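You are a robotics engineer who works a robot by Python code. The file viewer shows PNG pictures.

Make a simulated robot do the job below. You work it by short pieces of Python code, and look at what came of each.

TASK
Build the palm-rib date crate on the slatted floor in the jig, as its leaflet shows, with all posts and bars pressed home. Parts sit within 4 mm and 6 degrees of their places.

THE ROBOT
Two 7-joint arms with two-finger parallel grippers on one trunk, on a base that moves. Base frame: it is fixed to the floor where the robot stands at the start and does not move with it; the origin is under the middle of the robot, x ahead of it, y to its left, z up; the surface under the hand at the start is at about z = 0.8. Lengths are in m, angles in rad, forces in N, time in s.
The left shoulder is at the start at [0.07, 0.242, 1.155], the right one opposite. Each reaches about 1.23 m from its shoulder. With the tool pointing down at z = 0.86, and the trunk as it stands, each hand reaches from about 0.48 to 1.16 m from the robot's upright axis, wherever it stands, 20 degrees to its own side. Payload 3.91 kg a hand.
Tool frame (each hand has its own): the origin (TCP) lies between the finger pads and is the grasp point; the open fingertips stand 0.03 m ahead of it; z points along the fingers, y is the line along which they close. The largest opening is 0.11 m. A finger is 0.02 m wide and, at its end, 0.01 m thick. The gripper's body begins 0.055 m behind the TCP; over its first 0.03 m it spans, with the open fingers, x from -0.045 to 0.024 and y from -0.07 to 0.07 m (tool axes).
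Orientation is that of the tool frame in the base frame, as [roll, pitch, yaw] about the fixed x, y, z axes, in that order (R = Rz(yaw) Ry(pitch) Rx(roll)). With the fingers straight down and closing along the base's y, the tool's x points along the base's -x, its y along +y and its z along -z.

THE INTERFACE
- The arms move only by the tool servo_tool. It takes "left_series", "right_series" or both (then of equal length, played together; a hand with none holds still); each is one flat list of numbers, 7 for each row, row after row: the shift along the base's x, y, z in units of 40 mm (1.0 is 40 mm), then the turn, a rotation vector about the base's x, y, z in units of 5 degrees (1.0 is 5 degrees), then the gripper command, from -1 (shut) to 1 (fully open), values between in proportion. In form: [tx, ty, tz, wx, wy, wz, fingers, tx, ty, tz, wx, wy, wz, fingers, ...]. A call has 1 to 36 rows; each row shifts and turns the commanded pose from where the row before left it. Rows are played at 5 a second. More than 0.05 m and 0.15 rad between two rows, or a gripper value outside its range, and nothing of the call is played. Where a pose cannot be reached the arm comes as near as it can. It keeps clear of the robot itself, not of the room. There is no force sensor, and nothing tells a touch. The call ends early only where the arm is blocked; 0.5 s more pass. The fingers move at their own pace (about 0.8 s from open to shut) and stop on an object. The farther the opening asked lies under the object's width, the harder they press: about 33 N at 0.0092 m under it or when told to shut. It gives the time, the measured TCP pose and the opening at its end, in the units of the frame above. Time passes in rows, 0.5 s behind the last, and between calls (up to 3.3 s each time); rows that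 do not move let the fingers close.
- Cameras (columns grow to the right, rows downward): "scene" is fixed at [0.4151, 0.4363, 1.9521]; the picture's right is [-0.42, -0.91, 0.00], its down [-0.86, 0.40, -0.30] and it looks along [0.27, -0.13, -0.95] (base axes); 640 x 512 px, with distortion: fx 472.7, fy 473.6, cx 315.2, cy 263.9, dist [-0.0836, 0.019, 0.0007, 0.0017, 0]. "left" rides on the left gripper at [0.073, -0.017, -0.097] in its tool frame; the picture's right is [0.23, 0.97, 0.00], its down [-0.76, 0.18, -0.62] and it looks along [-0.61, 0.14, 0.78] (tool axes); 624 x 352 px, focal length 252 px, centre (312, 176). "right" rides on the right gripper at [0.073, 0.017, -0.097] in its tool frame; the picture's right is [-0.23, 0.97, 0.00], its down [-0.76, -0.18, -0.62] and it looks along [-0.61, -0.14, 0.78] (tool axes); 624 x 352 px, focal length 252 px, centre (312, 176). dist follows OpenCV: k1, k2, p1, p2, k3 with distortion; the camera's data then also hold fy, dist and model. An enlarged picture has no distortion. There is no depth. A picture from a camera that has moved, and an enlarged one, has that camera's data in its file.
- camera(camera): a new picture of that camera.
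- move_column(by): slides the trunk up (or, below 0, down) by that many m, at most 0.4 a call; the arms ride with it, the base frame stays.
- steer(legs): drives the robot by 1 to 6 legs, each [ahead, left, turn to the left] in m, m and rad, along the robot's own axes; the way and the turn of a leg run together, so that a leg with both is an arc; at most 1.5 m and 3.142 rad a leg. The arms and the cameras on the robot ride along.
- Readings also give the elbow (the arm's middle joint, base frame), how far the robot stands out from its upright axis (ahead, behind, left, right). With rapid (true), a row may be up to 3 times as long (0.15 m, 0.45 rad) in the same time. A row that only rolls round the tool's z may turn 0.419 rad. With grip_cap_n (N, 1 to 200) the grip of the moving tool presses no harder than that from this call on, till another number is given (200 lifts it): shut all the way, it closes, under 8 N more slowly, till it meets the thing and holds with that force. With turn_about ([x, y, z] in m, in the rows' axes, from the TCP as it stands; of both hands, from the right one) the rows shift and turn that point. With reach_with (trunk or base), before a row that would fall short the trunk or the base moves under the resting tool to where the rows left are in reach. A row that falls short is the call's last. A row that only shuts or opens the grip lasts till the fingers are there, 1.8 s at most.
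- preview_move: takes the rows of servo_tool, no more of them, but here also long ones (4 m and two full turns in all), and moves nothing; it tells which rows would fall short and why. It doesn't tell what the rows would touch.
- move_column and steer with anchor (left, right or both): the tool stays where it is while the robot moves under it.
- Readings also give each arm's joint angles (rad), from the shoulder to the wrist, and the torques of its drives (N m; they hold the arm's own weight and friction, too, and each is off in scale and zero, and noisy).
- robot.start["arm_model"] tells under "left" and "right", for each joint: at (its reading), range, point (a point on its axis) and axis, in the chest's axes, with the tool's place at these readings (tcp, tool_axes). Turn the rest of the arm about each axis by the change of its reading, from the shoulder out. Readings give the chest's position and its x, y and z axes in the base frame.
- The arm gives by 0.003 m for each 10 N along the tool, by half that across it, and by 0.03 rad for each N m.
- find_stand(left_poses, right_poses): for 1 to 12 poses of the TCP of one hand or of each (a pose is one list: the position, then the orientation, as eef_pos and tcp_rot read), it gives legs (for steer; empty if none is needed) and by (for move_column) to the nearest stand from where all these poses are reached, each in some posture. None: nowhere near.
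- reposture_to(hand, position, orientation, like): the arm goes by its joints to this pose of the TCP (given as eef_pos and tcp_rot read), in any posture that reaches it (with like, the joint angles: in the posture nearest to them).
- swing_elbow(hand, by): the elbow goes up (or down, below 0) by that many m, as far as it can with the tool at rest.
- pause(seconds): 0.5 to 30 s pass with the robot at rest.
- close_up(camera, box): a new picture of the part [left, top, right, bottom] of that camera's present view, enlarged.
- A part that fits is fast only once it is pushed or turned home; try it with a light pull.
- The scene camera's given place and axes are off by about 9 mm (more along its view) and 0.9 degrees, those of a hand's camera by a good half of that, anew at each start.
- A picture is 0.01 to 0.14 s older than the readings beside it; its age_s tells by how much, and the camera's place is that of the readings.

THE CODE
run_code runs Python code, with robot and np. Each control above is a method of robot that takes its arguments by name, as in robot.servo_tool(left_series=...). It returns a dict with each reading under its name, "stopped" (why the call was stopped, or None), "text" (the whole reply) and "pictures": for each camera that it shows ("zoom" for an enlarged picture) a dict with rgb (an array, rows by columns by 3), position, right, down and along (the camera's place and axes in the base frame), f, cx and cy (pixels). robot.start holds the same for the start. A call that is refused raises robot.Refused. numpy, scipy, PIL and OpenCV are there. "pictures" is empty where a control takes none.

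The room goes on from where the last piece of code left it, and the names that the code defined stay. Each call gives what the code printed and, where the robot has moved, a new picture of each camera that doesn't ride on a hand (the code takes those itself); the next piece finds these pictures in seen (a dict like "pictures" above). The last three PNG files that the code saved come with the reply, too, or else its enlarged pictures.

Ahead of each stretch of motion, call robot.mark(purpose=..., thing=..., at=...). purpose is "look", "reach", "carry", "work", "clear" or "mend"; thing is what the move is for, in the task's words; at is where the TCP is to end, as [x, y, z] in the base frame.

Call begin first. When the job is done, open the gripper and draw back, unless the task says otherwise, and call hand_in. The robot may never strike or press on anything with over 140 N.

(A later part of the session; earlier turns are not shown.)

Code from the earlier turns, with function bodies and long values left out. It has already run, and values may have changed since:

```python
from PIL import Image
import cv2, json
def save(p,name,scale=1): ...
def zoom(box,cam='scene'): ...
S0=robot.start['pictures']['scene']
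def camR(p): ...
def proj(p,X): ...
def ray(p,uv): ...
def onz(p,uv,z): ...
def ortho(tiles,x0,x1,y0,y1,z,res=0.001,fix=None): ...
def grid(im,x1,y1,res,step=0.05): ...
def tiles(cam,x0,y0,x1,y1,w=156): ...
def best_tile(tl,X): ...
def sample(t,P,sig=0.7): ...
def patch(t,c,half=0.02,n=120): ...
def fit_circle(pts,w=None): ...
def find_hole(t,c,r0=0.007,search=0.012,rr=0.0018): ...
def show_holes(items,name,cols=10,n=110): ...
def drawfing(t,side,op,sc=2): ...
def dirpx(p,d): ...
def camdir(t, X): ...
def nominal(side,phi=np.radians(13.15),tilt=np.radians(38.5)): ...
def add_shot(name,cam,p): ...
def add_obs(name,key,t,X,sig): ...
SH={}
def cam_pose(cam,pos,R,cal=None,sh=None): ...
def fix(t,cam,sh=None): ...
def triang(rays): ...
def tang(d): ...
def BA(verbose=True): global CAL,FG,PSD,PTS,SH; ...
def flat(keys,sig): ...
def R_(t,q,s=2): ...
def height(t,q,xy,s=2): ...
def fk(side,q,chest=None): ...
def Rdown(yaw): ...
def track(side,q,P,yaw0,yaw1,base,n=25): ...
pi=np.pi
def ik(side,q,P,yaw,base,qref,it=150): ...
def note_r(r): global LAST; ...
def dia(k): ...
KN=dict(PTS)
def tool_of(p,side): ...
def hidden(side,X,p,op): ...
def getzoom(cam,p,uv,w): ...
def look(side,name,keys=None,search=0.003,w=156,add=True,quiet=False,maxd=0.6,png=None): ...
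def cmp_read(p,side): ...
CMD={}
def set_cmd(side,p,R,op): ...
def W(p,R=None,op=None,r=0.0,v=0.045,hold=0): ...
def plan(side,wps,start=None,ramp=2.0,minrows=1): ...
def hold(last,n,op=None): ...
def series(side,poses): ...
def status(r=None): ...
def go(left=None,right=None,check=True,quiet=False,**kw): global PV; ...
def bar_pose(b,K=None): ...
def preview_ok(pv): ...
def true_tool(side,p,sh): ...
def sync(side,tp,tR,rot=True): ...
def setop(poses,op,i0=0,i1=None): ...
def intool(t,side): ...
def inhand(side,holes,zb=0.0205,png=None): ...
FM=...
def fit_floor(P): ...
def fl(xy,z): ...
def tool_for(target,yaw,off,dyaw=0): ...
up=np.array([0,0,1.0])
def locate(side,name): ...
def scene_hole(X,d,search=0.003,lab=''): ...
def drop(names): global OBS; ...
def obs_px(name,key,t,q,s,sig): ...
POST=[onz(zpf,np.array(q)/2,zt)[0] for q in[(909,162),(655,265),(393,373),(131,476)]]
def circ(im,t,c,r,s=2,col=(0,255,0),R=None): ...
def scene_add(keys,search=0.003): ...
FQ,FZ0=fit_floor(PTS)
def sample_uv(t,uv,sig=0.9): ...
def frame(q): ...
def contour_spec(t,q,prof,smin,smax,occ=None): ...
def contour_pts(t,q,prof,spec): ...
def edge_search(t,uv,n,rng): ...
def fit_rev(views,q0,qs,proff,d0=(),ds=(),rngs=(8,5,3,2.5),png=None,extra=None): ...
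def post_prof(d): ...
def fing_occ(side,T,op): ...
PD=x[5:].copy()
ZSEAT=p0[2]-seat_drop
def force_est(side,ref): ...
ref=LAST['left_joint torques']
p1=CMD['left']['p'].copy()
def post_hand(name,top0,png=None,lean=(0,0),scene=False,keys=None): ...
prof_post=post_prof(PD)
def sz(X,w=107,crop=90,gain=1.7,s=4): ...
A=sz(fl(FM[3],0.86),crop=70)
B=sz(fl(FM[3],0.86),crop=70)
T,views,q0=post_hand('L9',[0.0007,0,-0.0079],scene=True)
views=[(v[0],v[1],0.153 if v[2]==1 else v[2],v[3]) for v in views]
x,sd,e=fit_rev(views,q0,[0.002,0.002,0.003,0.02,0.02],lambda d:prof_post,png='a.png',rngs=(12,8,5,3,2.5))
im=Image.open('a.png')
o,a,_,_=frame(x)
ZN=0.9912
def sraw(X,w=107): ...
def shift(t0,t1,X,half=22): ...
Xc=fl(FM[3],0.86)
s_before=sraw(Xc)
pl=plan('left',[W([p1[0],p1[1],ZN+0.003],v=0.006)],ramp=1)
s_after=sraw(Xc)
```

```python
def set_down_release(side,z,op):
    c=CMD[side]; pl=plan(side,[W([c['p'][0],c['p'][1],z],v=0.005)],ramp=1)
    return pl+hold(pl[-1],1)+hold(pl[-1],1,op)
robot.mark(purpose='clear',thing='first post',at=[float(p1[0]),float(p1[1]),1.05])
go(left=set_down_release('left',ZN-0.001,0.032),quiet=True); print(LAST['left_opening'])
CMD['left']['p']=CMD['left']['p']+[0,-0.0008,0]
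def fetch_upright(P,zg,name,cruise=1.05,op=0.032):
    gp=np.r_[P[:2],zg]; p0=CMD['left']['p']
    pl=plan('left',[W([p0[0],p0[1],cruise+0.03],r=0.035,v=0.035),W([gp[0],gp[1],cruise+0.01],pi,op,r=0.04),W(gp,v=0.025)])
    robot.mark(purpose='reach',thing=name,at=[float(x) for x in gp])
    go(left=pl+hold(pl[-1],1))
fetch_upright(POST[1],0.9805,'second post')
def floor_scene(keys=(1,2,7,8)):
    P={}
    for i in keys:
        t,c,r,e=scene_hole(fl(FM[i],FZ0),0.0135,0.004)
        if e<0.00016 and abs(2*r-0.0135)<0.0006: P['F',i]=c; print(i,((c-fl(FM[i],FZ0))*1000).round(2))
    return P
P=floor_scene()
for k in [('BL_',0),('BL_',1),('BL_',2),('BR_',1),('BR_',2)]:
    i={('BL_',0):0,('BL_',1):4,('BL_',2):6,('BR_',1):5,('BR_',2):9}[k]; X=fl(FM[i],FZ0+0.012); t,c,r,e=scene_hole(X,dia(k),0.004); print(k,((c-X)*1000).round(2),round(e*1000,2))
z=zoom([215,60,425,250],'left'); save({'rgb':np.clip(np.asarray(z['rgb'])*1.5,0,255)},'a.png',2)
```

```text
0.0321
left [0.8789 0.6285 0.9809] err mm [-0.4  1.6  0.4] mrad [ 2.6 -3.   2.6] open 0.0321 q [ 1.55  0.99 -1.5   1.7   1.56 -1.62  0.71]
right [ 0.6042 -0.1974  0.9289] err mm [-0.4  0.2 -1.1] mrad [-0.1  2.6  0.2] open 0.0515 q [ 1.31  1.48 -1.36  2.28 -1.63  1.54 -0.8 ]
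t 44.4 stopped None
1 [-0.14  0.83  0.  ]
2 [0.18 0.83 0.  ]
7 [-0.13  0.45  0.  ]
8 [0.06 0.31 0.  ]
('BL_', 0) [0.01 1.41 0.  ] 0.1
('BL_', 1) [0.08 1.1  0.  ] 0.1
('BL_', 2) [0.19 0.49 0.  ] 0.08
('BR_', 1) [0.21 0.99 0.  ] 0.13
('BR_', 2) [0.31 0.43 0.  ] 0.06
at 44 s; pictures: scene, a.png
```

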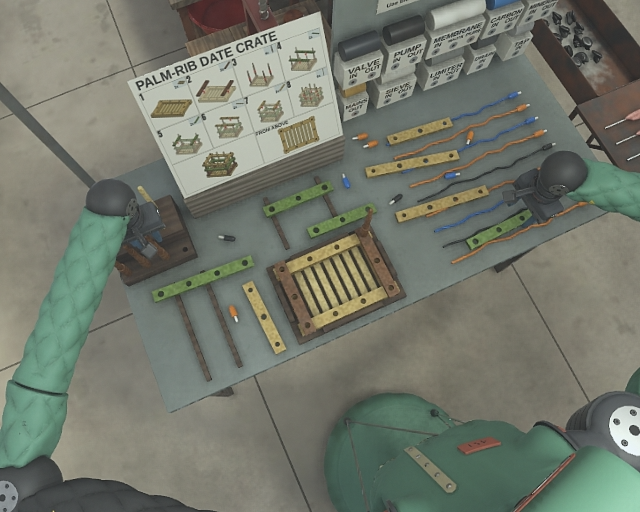

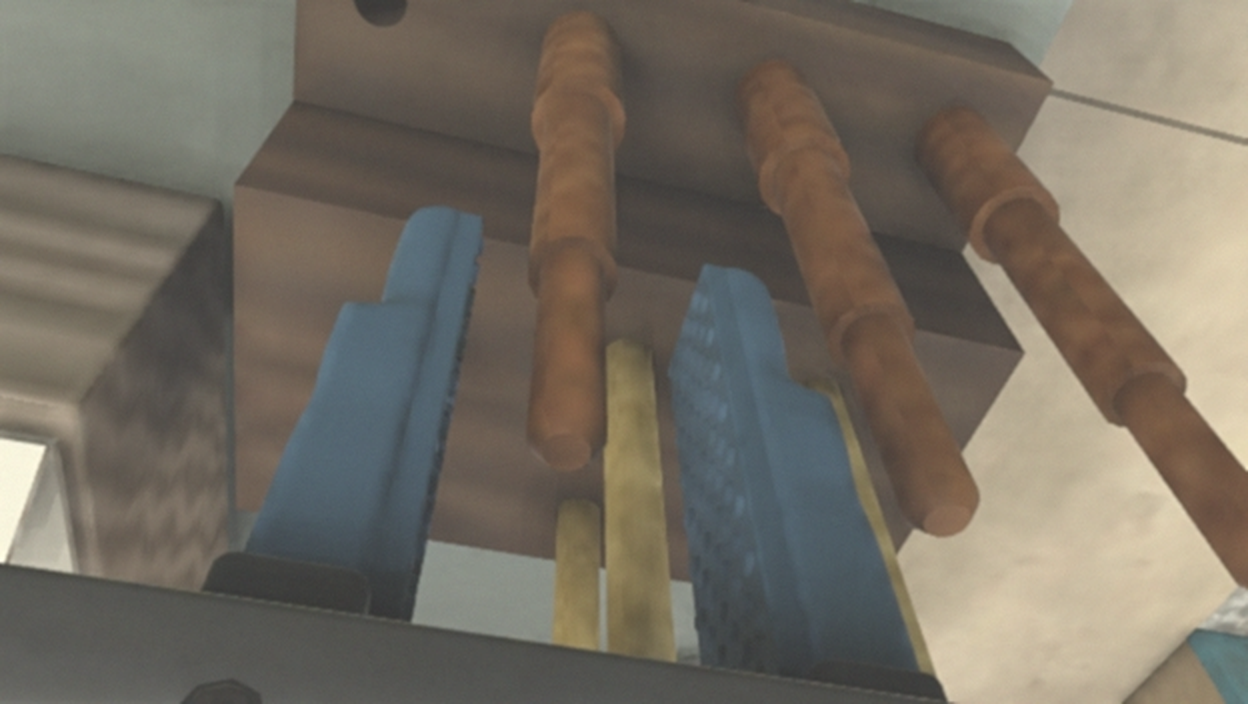

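```python
def update_floor(P):
    global FQ
    FQ,_=fit_floor(P)
    for i in(1,2,7,8): KN['F',i]=fl(FM[i],FZ0)
BROFF={0:[0.0003,0.0006],4:[0.0003,0.0005],6:[0.0003,0.0002],5:[0,0.0003],9:[0,0]}
BK={('BL_',0):0,('BL_',1):4,('BL_',2):6,('BR_',1):5,('BR_',2):9}
def update_brown(keys):
    for k in keys:
        X=fl(FM[BK[k]],FZ0+0.012); t,c,r,e=scene_hole(X,dia(k),0.004)
        if e<0.00016 and abs(2*r-dia(k))<0.0006: KN[k]=c; print(k,((c-X)*1000).round(2))
        else: KN.pop(k,None)
update_floor(P); update_brown(BK); KN.pop(('BR_',0),None)
for k in [k for k in KN if k[0] in('BL','BR')]: KN.pop(k)
def grip_and_carry(dxy,target,name,lift=0.04,cruise=0.085,via=None,wmin=0.005,wmax=0.014):
    c=dict(CMD['left']); c['p']=c['p']+[dxy[0],dxy[1],0]
    go(left=([c] if np.hypot(*dxy)>0.0007 else [])+hold(c if np.hypot(*dxy)>0.0007 else CMD['left'],1,0.0),quiet=True); print('opening',LAST['left_opening']); assert wmin<LAST['left_opening']<wmax
    p0=CMD['left']['p']
    wps=[W(p0+up*lift,v=0.022),W(p0+up*cruise,r=cruise-lift-0.002,v=0.035)]+(via or [])+[W(target+up*0.03,pi,r=0.028),W(target,v=0.02)]
    robot.mark(purpose='carry',thing=name,at=[float(x) for x in target-up*0.04])
    go(left=plan('left',wps))
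def post_measure(name,hole,scene=False,top0=(0.0007,0,-0.0079)):
    T,views,q0=post_hand(name,top0,scene=scene)
    x,sd,e=fit_rev(views,q0,[0.0015,0.0005,0.0015,0.008,0.003],lambda d:prof_post,png='a.png',rngs=(16,10,5,3,2.5))
    im=Image.open('a.png'); im.resize((1400,int(im.height*1400/im.width))).save('a.png')
    o,a,_,_=frame(x); tip=o+a*PD[3]
    print('fit',(x*1000).round(1),(sd*1000).round(2),round(e,2),'top in tool',((o-T[0])@T[1]).round(4),'tip in tool',((tip-T[0])@T[1]).round(4)); print('hole-tip',((hole-tip)*1000).round(2),'true-cmd',((T[0]-CMD['left']['p'])*1000).round(1))
    return T,o,a,tip
hole=fl(FM[9],FZ0+0.012); hole[:2]=(hole[:2]+KN['BR_',2][:2])/2
grip_and_carry([0,-0.0013],hole+up*(0.009+0.177)+[0.0012,0.0008,0],'second post')
KN.pop(('BR_',2))
T,o,a,tip=post_measure('L10',hole,scene=True)
save(robot.camera(camera='left')['pictures']['left'],'b.png',2)
```

```text
floor [ 6.521e-01  2.663e-01 -1.000e-04] res 8e-05 z 0.8338
('BL_', 0) [0.36 0.6  0.  ]
('BL_', 1) [0.4  0.34 0.  ]
('BL_', 2) [0.54 0.11 0.  ]
('BR_', 1) [-0.13  0.38  0.  ]
('BR_', 2) [-0.04  0.06  0.  ]
opening 0.009
left [0.5778 0.1557 1.0332] err mm [-0.5 -1.4  1.4] mrad [ 2.6 -1.   2.6] open 0.009 q [ 1.66  0.36 -1.49  2.18  1.69 -1.61  1.82]
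right [ 0.604  -0.198   0.9287] err mm [-0.6 -0.4 -1.3] mrad [-0.1  2.6  0.2] open 0.0515 q [ 1.3   1.48 -1.36  2.29 -1.63  1.54 -0.8 ]
t 49.4 stopped None
L10 n 16 sh [-0.1  1.5 -0.6  0.3  0.6  1.3] rms 0.2
fit [ 577.   155.4 1042.6   -2.5    2.1] [0.14 0.06 0.18 0.83 0.52] 0.32 top in tool [ 0.001  -0.     -0.0094] tip in tool [ 1.500e-03 -1.000e-04  1.754e-01]
hole-tip [  0.6    0.51 -12.03] true-cmd [-0.3 -1.6  1.5]
at 49 s; pictures: scene, a.png, b.png
```

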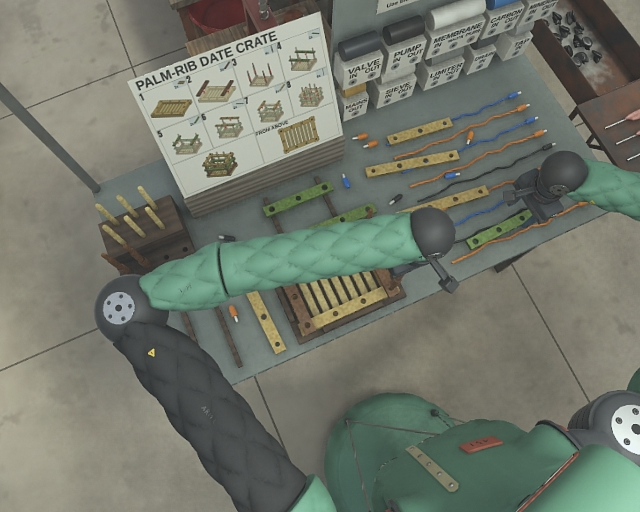

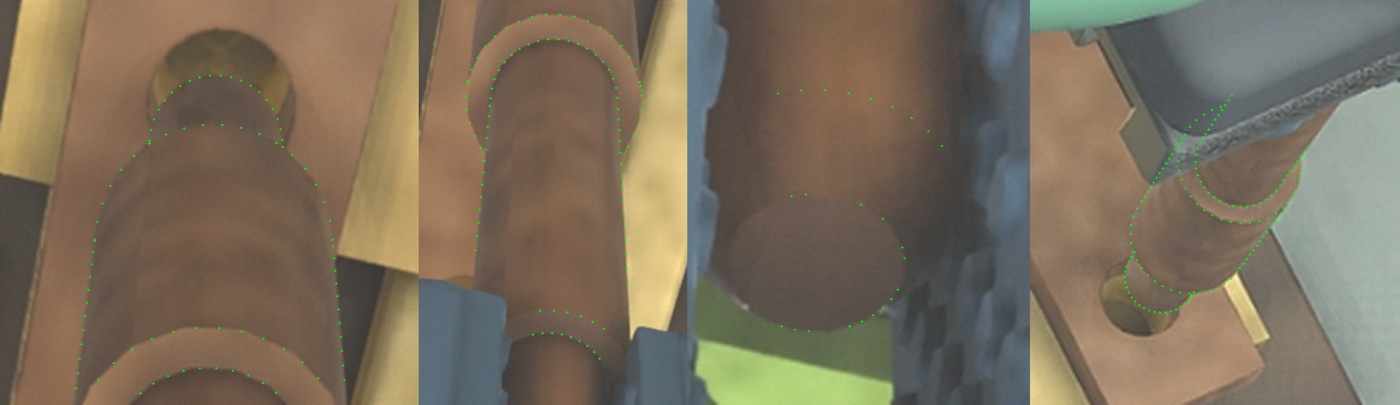

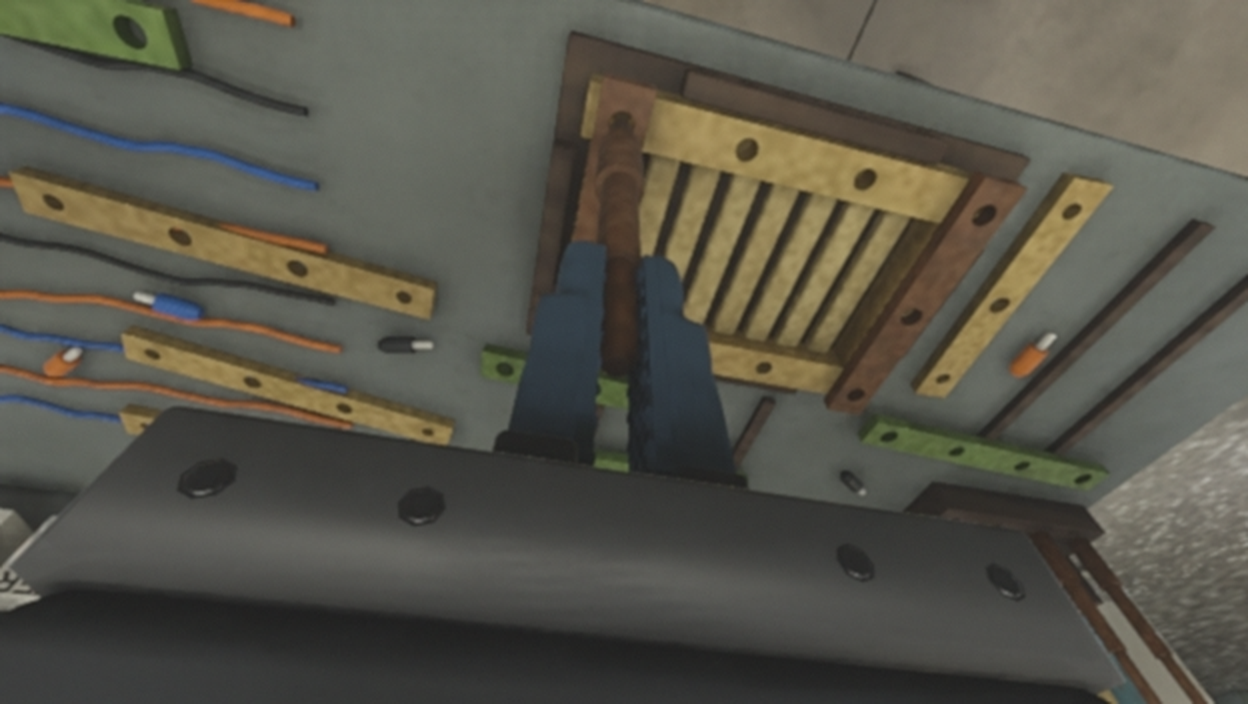

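```python
def press_upright(T,o,tip,hole,top_final,name,over=0.009,gain=1.0):
    d=(hole-tip)*gain; CMD['left']['p'][2]=T[0][2]; p0=CMD['left']['p'].copy(); xy=p0[:2]+d[:2]; zs=p0[2]-(o[2]-top_final)
    global ref; ref=LAST['left_joint torques']
    pl=plan('left',[W(np.r_[xy,p0[2]+(hole-tip)[2]+0.004],r=0.003,v=0.006),W(np.r_[xy,zs+0.004],v=0.008),W(np.r_[xy,zs-over],v=0.005)],ramp=1)
    robot.mark(purpose='work',thing=name+': put in and press home',at=[float(xy[0]),float(xy[1]),float(zs)])
    go(left=pl+hold(pl[-1],1)); print('F',force_est('left',ref),'z-seat mm',round((LAST['left_eef_pos'][2]-zs)*1000,1))
    return zs
def pull_check(side,zs,name,probes,lift=0.0028):
    Xs=[np.array(X) for X in probes]; B=[sraw(X) for X in Xs]; c=CMD[side]['p']
    pl=plan(side,[W([c[0],c[1],zs+lift],v=0.006)],ramp=1)
    robot.mark(purpose='work',thing=name+': light pull to check',at=[float(c[0]),float(c[1]),float(zs+lift)])
    go(**{side:pl+hold(pl[-1],1)},quiet=True); print('pull: z-seat mm',round((LAST[side+'_eef_pos'][2]-zs)*1000,1),'F',force_est(side,ref))
    A=[sraw(X) for X in Xs]; ims=[]
    for X,b,a_ in zip(Xs,B,A):
        try: print(' rise at',X.round(3),shift(b,a_,X))
        except Exception as ex: print(' no match',X.round(3))
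        u,v=proj(fix(b,'scene'),X)[0].astype(int); ims.append(np.vstack([np.asarray(t['rgb'])[v-40:v+40,u-40:u+40] for t in(b,a_)]))
    save({'rgb':np.clip(np.hstack(ims)*1.5,0,255)},'c.png',3)
zs=press_upright(T,o,tip,hole,0.9993,'second post',gain=0.8)
assert abs(LAST['left_eef_pos'][2]-zs)<0.0025
T,o2,a2,_=post_measure('L11',hole,scene=True,top0=(o-T[0])@T[1])
pull_check('left',zs,'second post',[KN['F',7],KN['F',8]])
```

```text
left [0.5779 0.1564 0.9892] err mm [-0.9 -1.1  8.3] mrad [ 0.6 -5.   2.6] open 0.0094 q [ 1.6   0.37 -1.54  2.19  1.61 -1.59  1.82]
right [ 0.6038 -0.1976  0.9285] err mm [-0.8  0.  -1.5] mrad [-0.1  2.6  0.2] open 0.0515 q [ 1.3   1.48 -1.36  2.28 -1.63  1.54 -0.8 ]
t 51.5 stopped None
F [  0.4  -0.5 -27.1] z-seat mm -0.7
L11 n 14 sh [-1.1 -0.1 -0.2  0.8  1.1  1.9] rms 0.77
fit [577.4 156.3 999.1  -5.8   1.4] [0.18 0.07 0.24 1.09 0.68] 0.31 top in tool [ 0.0005  0.0001 -0.0098] tip in tool [2.20e-03 1.00e-04 1.75e-01]
hole-tip [ 0.76 -0.2  31.44] true-cmd [-0.9 -1.3  8.4]
pull: z-seat mm 0.3 F [-1.9 -0.5  3.1]
 rise at [0.577 0.303 0.834] (0.26, array([ 0.24, -0.06]))
 rise at [0.577 0.229 0.834] (0.09, array([0.7 , 0.31]))
at 53 s; pictures: scene, a.png, c.png
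```

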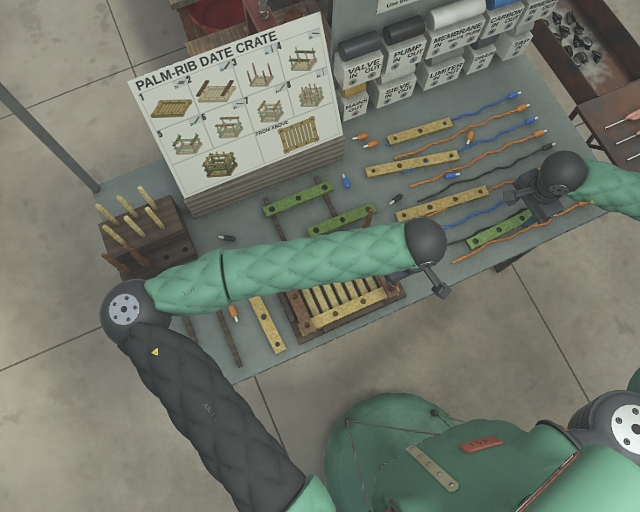

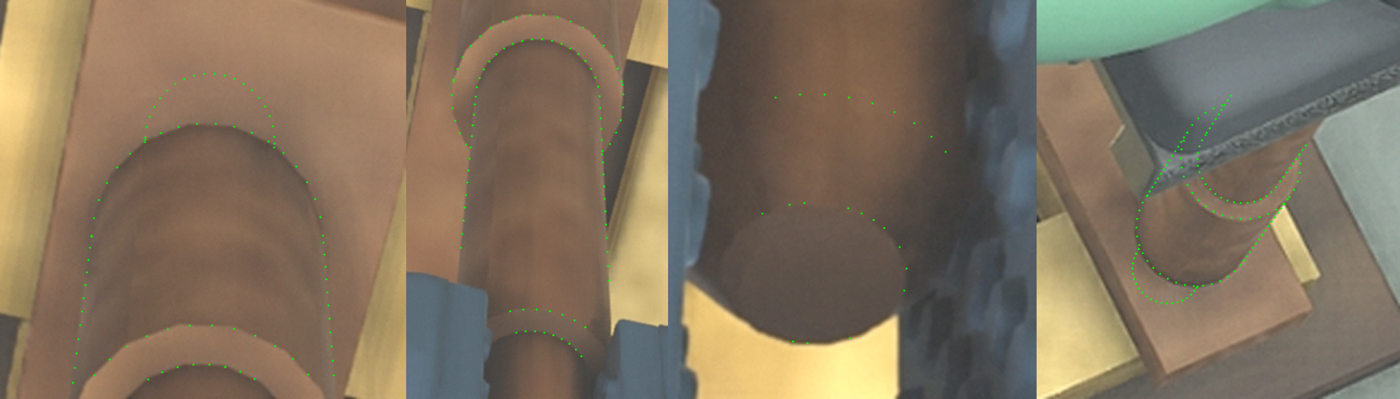

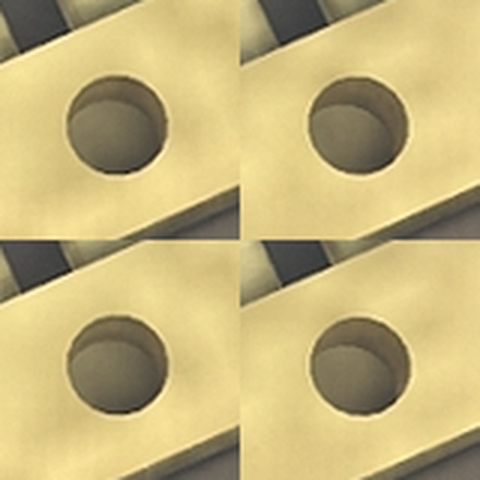

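```python
def handz(side,box): return zoom(box,side)
def hshift(t0,t1,uv,half=30):
    u,v=uv; g=lambda t:cv2.GaussianBlur(np.asarray(t['rgb']).astype(np.float32).mean(2),(0,0),1.0)
    a=g(t0)[v-half:v+half,u-half:u+half].copy(); M=np.array([[1,0,u-half],[0,1,v-half]],np.float32)
    _,M=cv2.findTransformECC(a,g(t1),M,cv2.MOTION_TRANSLATION,(3,100,1e-6),None,1); return (M[:,2]-[u-half,v-half]).round(2)
pull_check('left',zs,'second post',[KN['F',7],KN['F',8],fl([-0.093,-0.125],FZ0+0.012),o2+a2*PD[1]+[-0.009,0.003,0]],lift=0.0048)
```

```text
pull: z-seat mm 3.2 F [-1.5 -0.   4.3]
 rise at [0.577 0.303 0.834] (2.09, array([ 0.59, -0.83]))
 rise at [0.577 0.229 0.834] (2.3, array([ 0.81, -1.04]))
 rise at [0.559 0.141 0.846] (2.46, array([ 1.1 , -1.33]))
 rise at [0.568 0.159 0.895] (2.84, array([ 0.68, -2.1 ]))
at 53 s; pictures: scene, c.png
```

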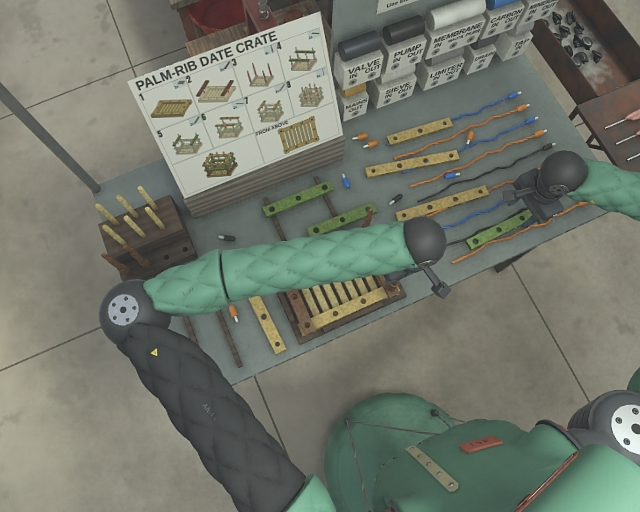

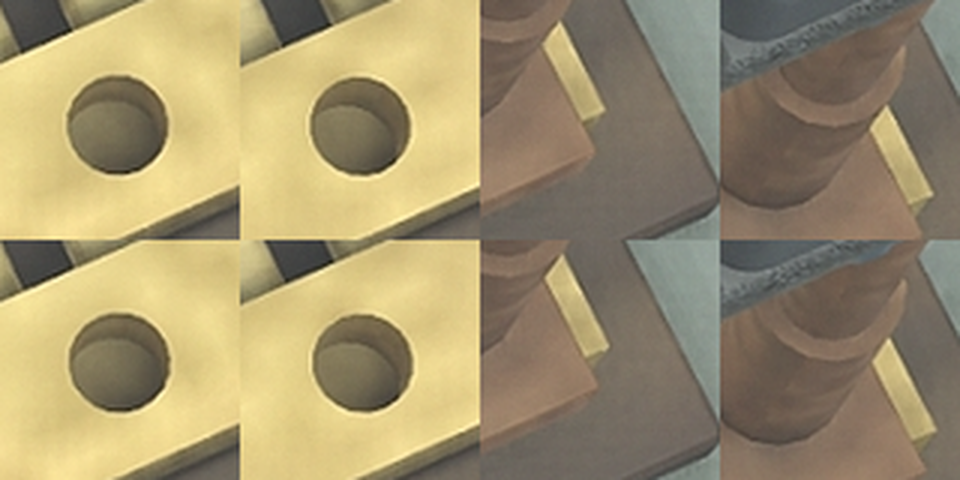

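```python
c=CMD['left']['p']
robot.mark(purpose='clear',thing='second post',at=[float(c[0]),float(c[1]),1.05])
go(left=set_down_release('left',zs-0.0015,0.032),quiet=True); print(LAST['left_opening'])
CMD['left']['p'][2]-=0.0007
fetch_upright(POST[2]+[0,-0.0012,0],0.980,'third post')
P=floor_scene(); update_floor(P); update_brown([k for k in BK if k!=('BR_',2)])
z=zoom([215,60,425,250],'left'); save({'rgb':np.clip(np.asarray(z['rgb'])*1.5,0,255)},'a.png',2)
def upright_in_jaws(prof,ztop=-0.008,smin=0,smax=0.11):
    Vw=[intool(zoom(b,'left'),'left') for b in([270,80,374,139],[265,135,369,194])]
    F=np.diag([1,-1,-1.0])  # flip so that z is up
    for t in Vw: t.update({k:F@t[k] for k in('position','right','down','along')})
    x,sd,e=fit_rev([(t,smin,smax,None) for t in Vw],[0,0,-ztop,0,0],[0.002,0.003,0.002,0.01,0.01],lambda d:prof,png='b.png',rngs=(30,16,8,4,2.5))
    print('in jaws: top',(F@x[:3]*1000).round(1),'lean',(x[3:]*[1,-1]*1000).round(1),round(e,2)); return F@x[:3]
tj=upright_in_jaws(prof_post)
```

```text
0.0321
left [0.8805 0.6758 0.9799] err mm [ 1.4 -0.6 -0.1] mrad [ 0.6 -1.   0.4] open 0.0321 q [ 1.54  1.04 -1.5   1.67  1.56 -1.62  0.63]
right [ 0.6038 -0.1966  0.9286] err mm [-0.8  1.  -1.4] mrad [-0.1  3.6  0.2] open 0.0515 q [ 1.3   1.48 -1.36  2.28 -1.63  1.54 -0.8 ]
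t 60.2 stopped None
1 [ 0.43 -0.29  0.  ]
2 [-0.01 -0.29  0.  ]
7 [0.35 0.68 0.  ]
8 [-0.14  0.51  0.  ]
floor [ 0.6523  0.2664 -0.0061] res 9e-05 z 0.8338
('BL_', 0) [0.23 0.55 0.  ]
('BL_', 1) [0.3  0.44 0.  ]
('BL_', 2) [ 0.39 -0.03  0.  ]
('BR_', 1) [-0.53  0.69  0.  ]
in jaws: top [ 1.7  1.1 -9.8] lean [ 2.7 -1.6] 0.39
at 60 s; pictures: scene, a.png, b.png
```

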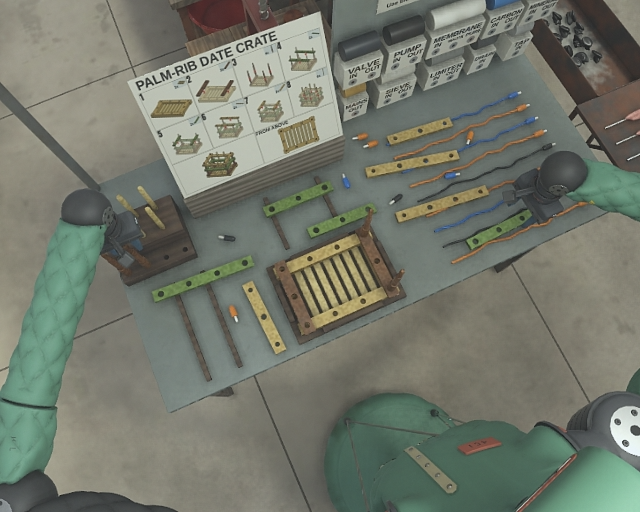

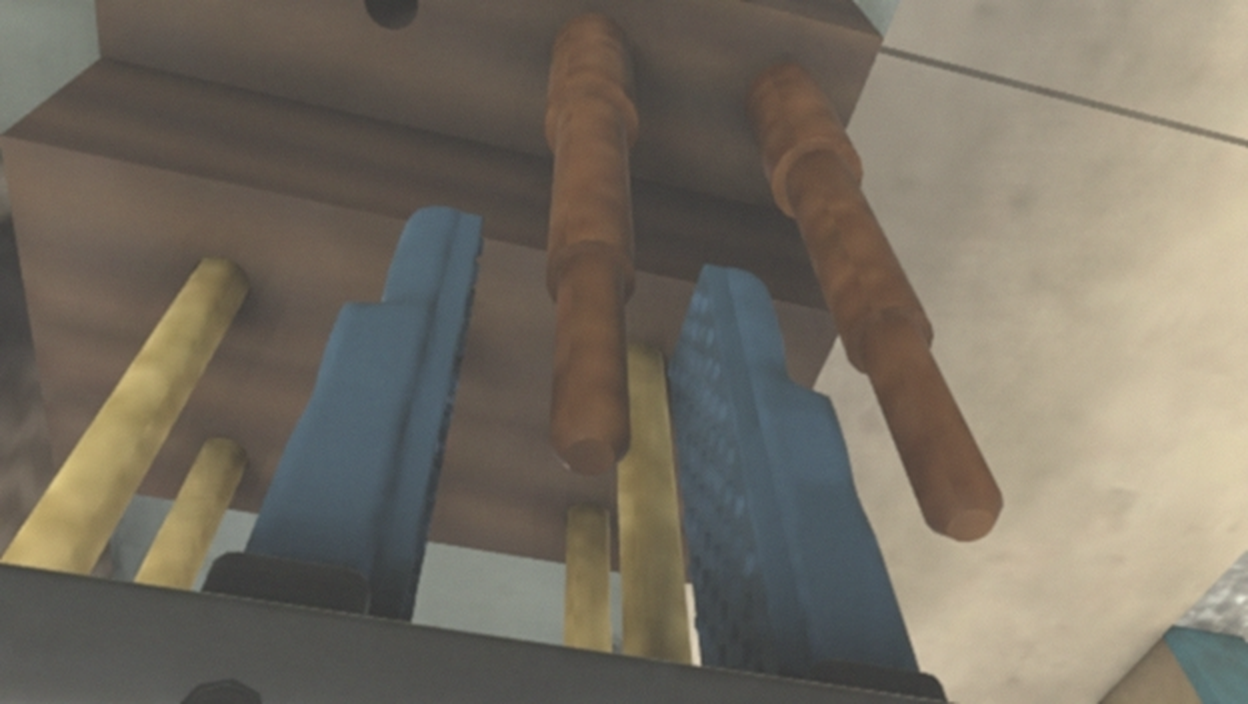

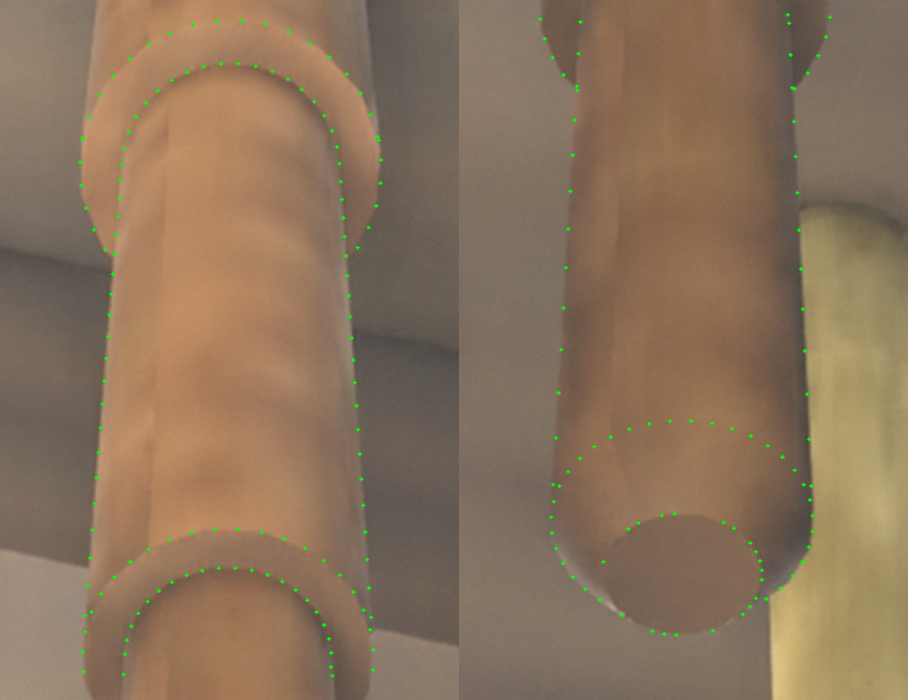

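```python
hole=fl(FM[0],FZ0+0.012); hole[:2]=(hole[:2]+KN['BL_',0][:2])/2
grip_and_carry([-0.001,0.0009],hole+up*(0.009+0.175)+[0.001,0.0008,0],'third post')
KN.pop(('BL_',0))
T,o,a,tip=post_measure('L12',hole,scene=False,top0=[0.0008,0,-0.0098])
z=zoom([270,30,374,89],'left'); t=fix(z,'left',SH['L12']); im=cv2.resize(np.clip(np.asarray(z['rgb'])*1.6,0,255).astype(np.uint8),None,fx=2,fy=2,interpolation=cv2.INTER_CUBIC)
circ(im,t,hole,0.0069); Image.fromarray(im).save('b.png')
```

```text
opening 0.009
left [0.7279 0.378  1.03  ] err mm [-1.2  1.   0.2] mrad [2.6 4.  3.6] open 0.009 q [ 1.61  0.78 -1.48  2.07  1.65 -1.66  1.3 ]
right [ 0.604  -0.1971  0.9286] err mm [-0.6  0.5 -1.4] mrad [-0.1  3.6  0.2] open 0.0515 q [ 1.31  1.48 -1.37  2.29 -1.63  1.54 -0.8 ]
t 65.0 stopped None
L12 n 10 sh [ 0.7 -0.5  0.3  1.5 -0.  -0.1] rms 0.17
fit [ 727.8  377.6 1039.6   -1.2    2.5] [0.2  0.07 0.26 1.04 0.53] 0.25 top in tool [ 0.     -0.     -0.0099] tip in tool [ 3.000e-04 -1.000e-04  1.749e-01]
hole-tip [ 0.48 -1.84 -8.98] true-cmd [-1.2  0.6 -0.2]
at 65 s; pictures: scene, a.png, b.png
```

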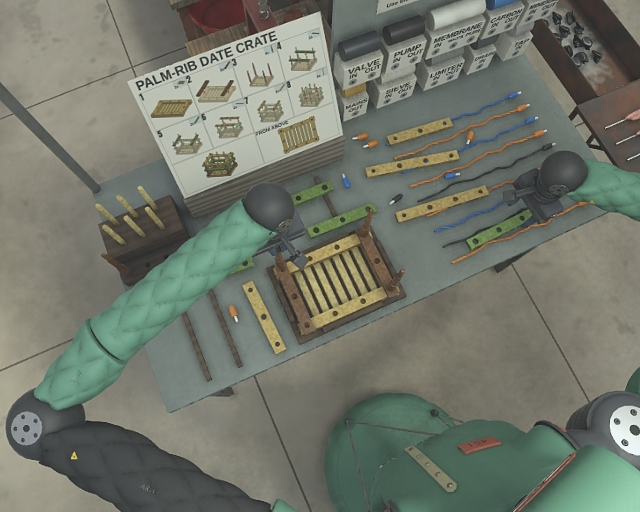

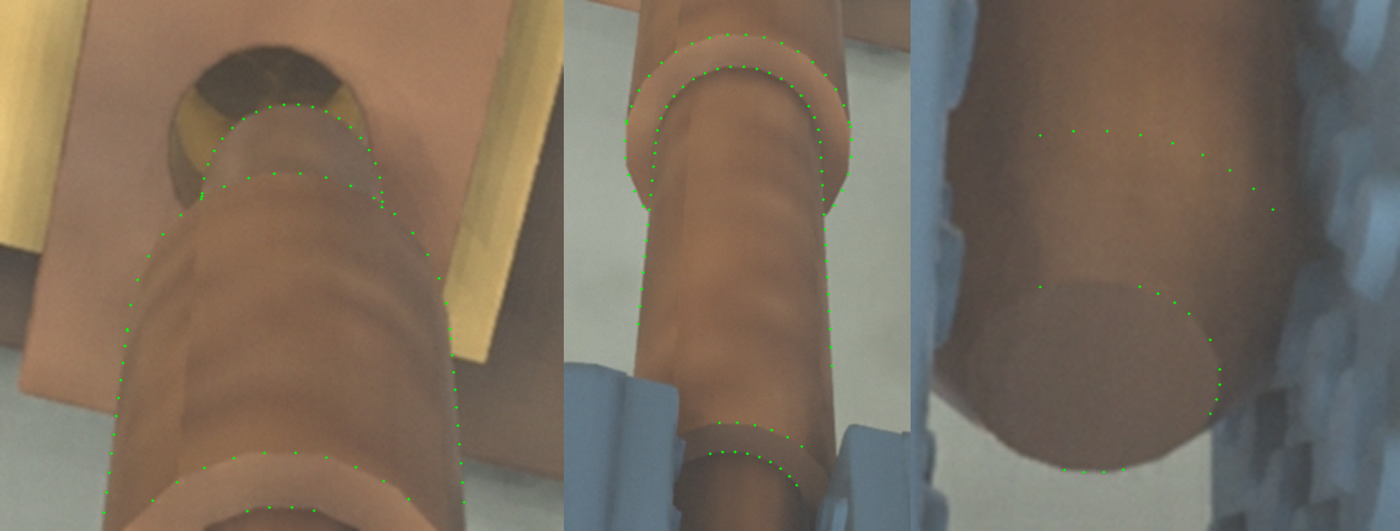

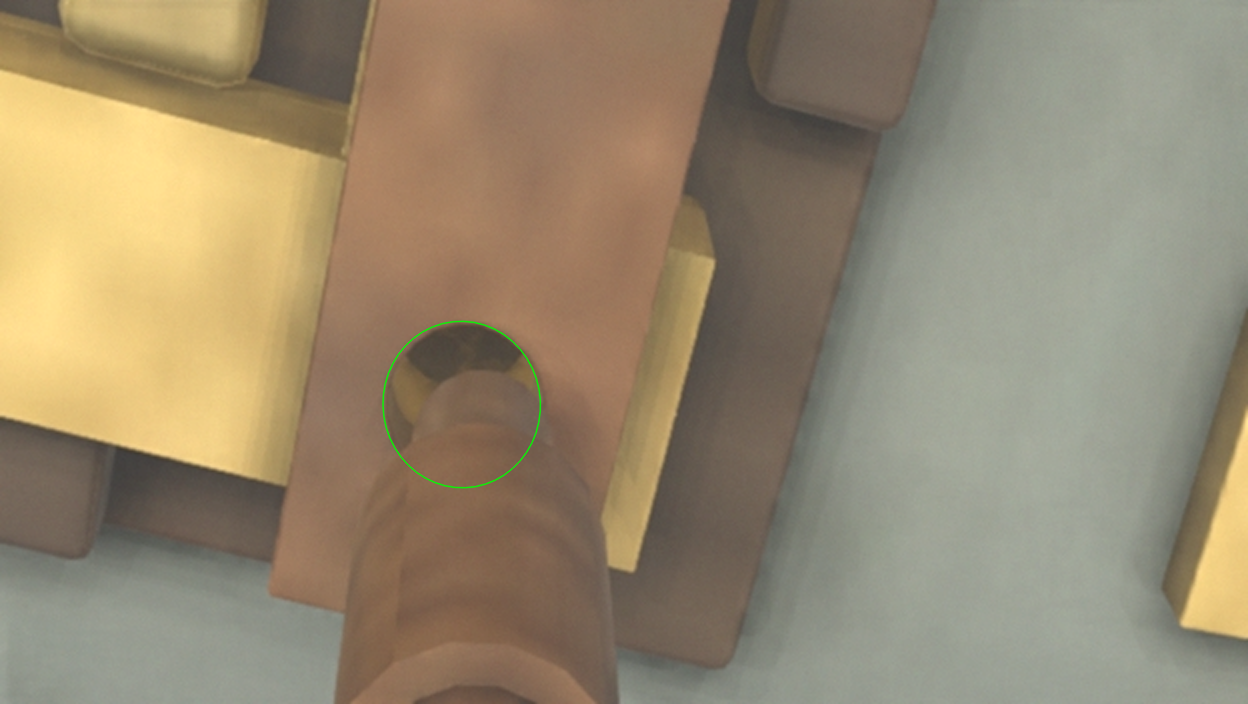

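```python
zs=press_upright(T,o,tip,hole,0.9992,'third post',gain=0.9)
assert abs(LAST['left_eef_pos'][2]-zs)<0.0025
T,o2,a2,_=post_measure('L13',hole,scene=False,top0=(o-T[0])@T[1])
pull_check('left',zs,'third post',[KN['F',2],KN['F',7],KN['BL_',1]],lift=0.004)
```

```text
left [0.7284 0.3751 0.9895] err mm [-1.1 -0.3  9.2] mrad [2.6 2.  1.6] open 0.009 q [ 1.56  0.78 -1.5   2.07  1.59 -1.63  1.3 ]
right [ 0.6035 -0.197   0.9285] err mm [-1.1  0.6 -1.5] mrad [-0.1  2.6  0.2] open 0.0515 q [ 1.31  1.48 -1.37  2.28 -1.63  1.54 -0.8 ]
t 67.1 stopped None
F [ -1.4  -1.  -27.2] z-seat mm 0.2
L13 n 10 sh [-0.4 -0.  -1.4 -0.6 -0.7 -0.5] rms 0.55
fit [ 7.284e+02  3.757e+02  9.999e+02 -2.000e-01  1.500e+00] [0.24 0.08 0.32 1.32 0.63] 0.25 top in tool [ 0.    0.   -0.01] tip in tool [ 0.0004 -0.      0.1748]
hole-tip [-0.27  0.3  30.71] true-cmd [-1.1  0.3  9.7]
pull: z-seat mm 0.4 F [-2.   3.4  4.5]
 rise at [0.727 0.229 0.834] (-0.03, array([-0.11,  0.01]))
 rise at [0.578 0.304 0.834] (0.32, array([-0.1 , -0.18]))
 rise at [0.653 0.377 0.846] (0.42, array([-0.13, -0.21]))
at 68 s; pictures: scene, a.png, c.png
```

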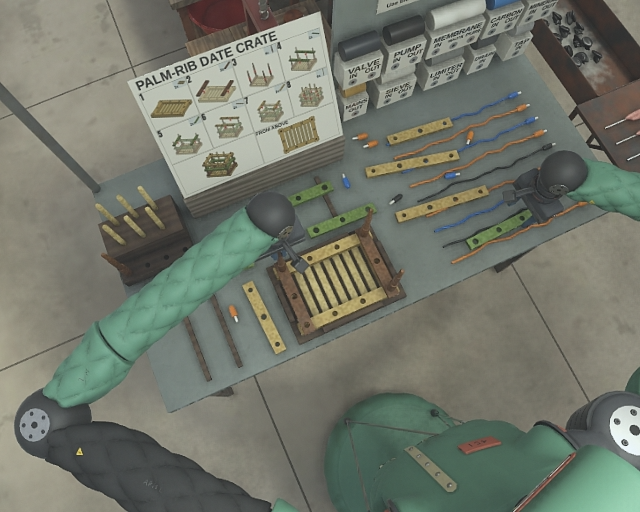

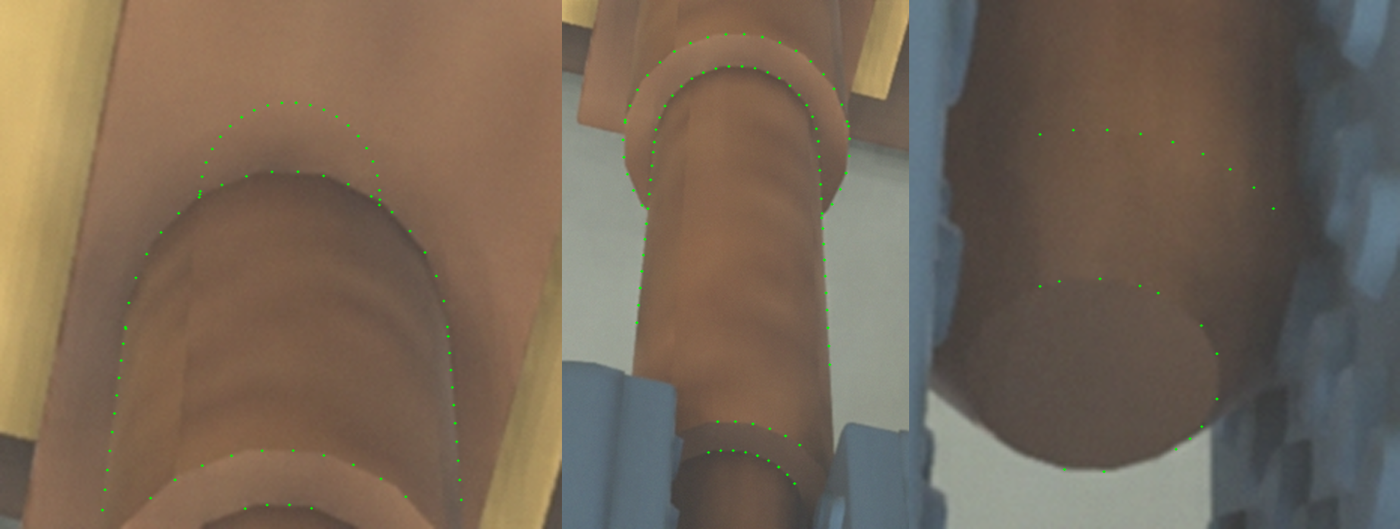

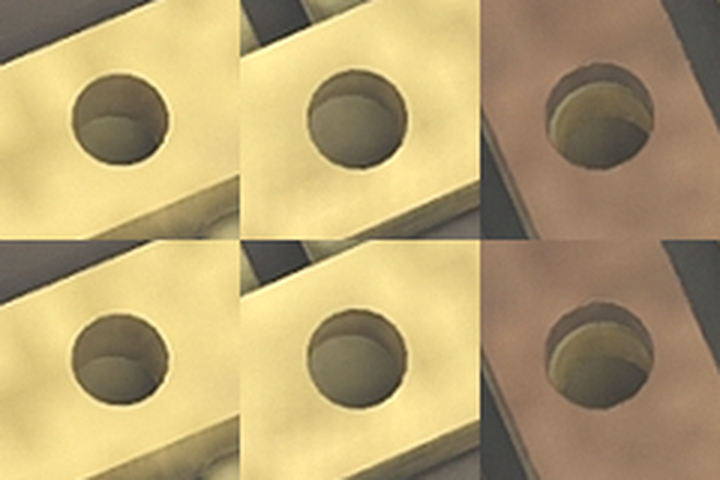

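```python
c=CMD['left']['p']
robot.mark(purpose='clear',thing='third post',at=[float(c[0]),float(c[1]),1.05])
go(left=set_down_release('left',zs-0.001,0.032),quiet=True); print(LAST['left_opening'])
fetch_upright(POST[3]+[-0.0005,-0.0005,0],0.980,'fourth post')
P=floor_scene(); update_floor(P); update_brown([('BL_',1),('BL_',2),('BR_',1)])
tj=upright_in_jaws(prof_post)
```

```text
0.032
left [0.88   0.7269 0.9774] err mm [ 0.7 -0.  -2.6] mrad [2.6 4.  0.6] open 0.032 q [ 1.54  1.08 -1.48  1.63  1.55 -1.63  0.55]
right [ 0.6052 -0.1958  0.9285] err mm [ 0.6  1.8 -1.5] mrad [-0.1  3.6  0.2] open 0.0515 q [ 1.32  1.48 -1.38  2.28 -1.63  1.54 -0.8 ]
t 73.8 stopped None
1 [0.45 0.3  0.  ]
2 [0.22 0.31 0.  ]
7 [0.46 1.09 0.  ]
8 [0.07 0.9  0.  ]
floor [ 0.6526  0.2671 -0.0106] res 0.0001 z 0.8338
('BL_', 1) [0.32 0.36 0.  ]
('BL_', 2) [ 0.46 -0.01  0.  ]
('BR_', 1) [-0.58  0.68  0.  ]
in jaws: top [  1.    0.5 -10.9] lean [-0.6 -2.4] 0.24
at 74 s; pictures: scene, b.png
```

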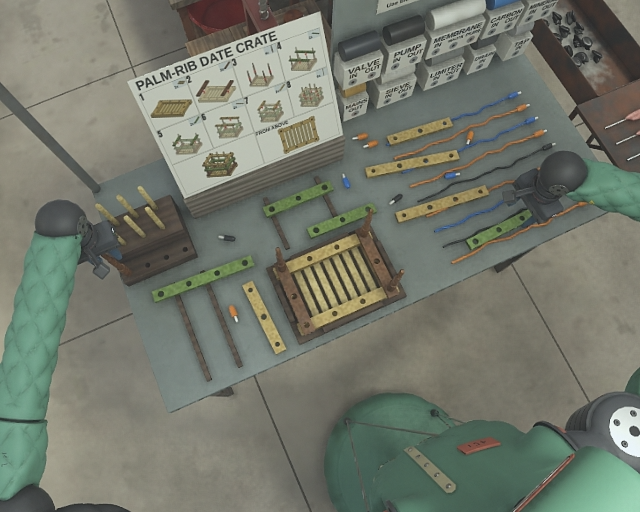

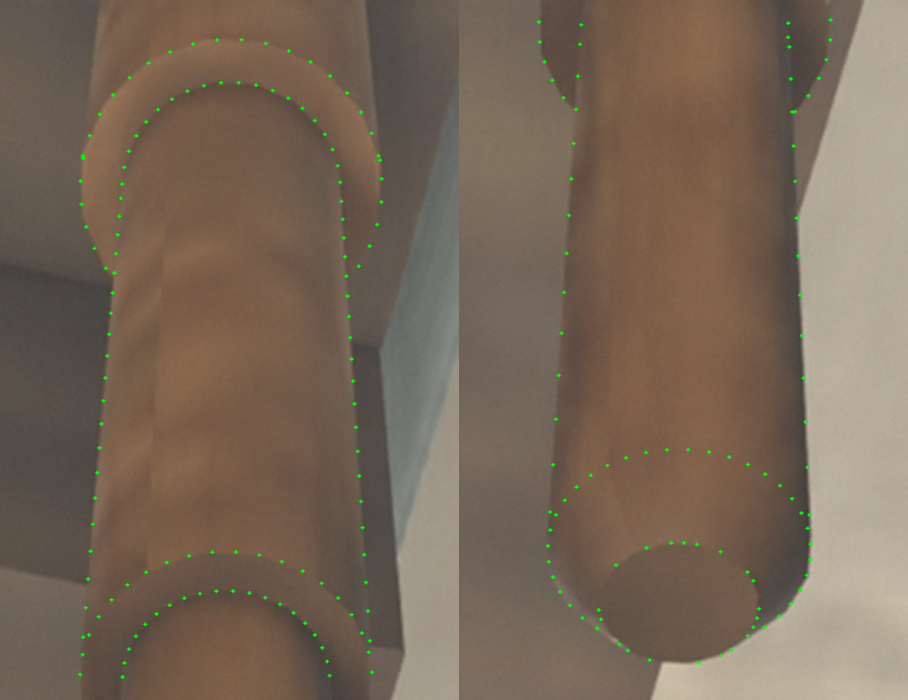

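```python
hole=fl(FM[6],FZ0+0.012); hole[:2]=(hole[:2]+KN['BL_',2][:2])/2
grip_and_carry([0,0],hole+up*(0.010+0.174)+[0.001,0.0,0],'fourth post')
KN.pop(('BL_',2))
T,o,a,tip=post_measure('L14',hole,scene=False,top0=[0.001,0,-0.011])
z=zoom([270,30,374,89],'left'); t=fix(z,'left',SH['L14']); im=cv2.resize(np.clip(np.asarray(z['rgb'])*1.6,0,255).astype(np.uint8),None,fx=2,fy=2,interpolation=cv2.INTER_CUBIC)
circ(im,t,hole,0.0069); Image.fromarray(im).save('b.png')
```

```text
opening 0.0089
left [0.5813 0.3779 1.0294] err mm [ 1.3  0.  -0.4] mrad [2.6 4.  0.6] open 0.0089 q [ 1.62  0.85 -1.46  2.39  1.7  -1.65  1.55]
right [ 0.6038 -0.1975  0.9286] err mm [-0.8  0.1 -1.4] mrad [-0.1  2.6  0.2] open 0.0515 q [ 1.32  1.48 -1.38  2.28 -1.63  1.54 -0.8 ]
t 79.0 stopped None
L14 n 10 sh [ 0.   0.8  0.5  0.4 -0.   1.1] rms 0.19
fit [ 579.2  377.5 1039.7   -1.7    4.6] [0.22 0.08 0.3  1.21 0.67] 0.23 top in tool [ 0.001 -0.    -0.011] tip in tool [8.000e-04 1.000e-04 1.738e-01]
hole-tip [ 0.08 -0.47 -9.13] true-cmd [ 0.2 -0.3 -1.1]
at 79 s; pictures: scene, a.png, b.png
```

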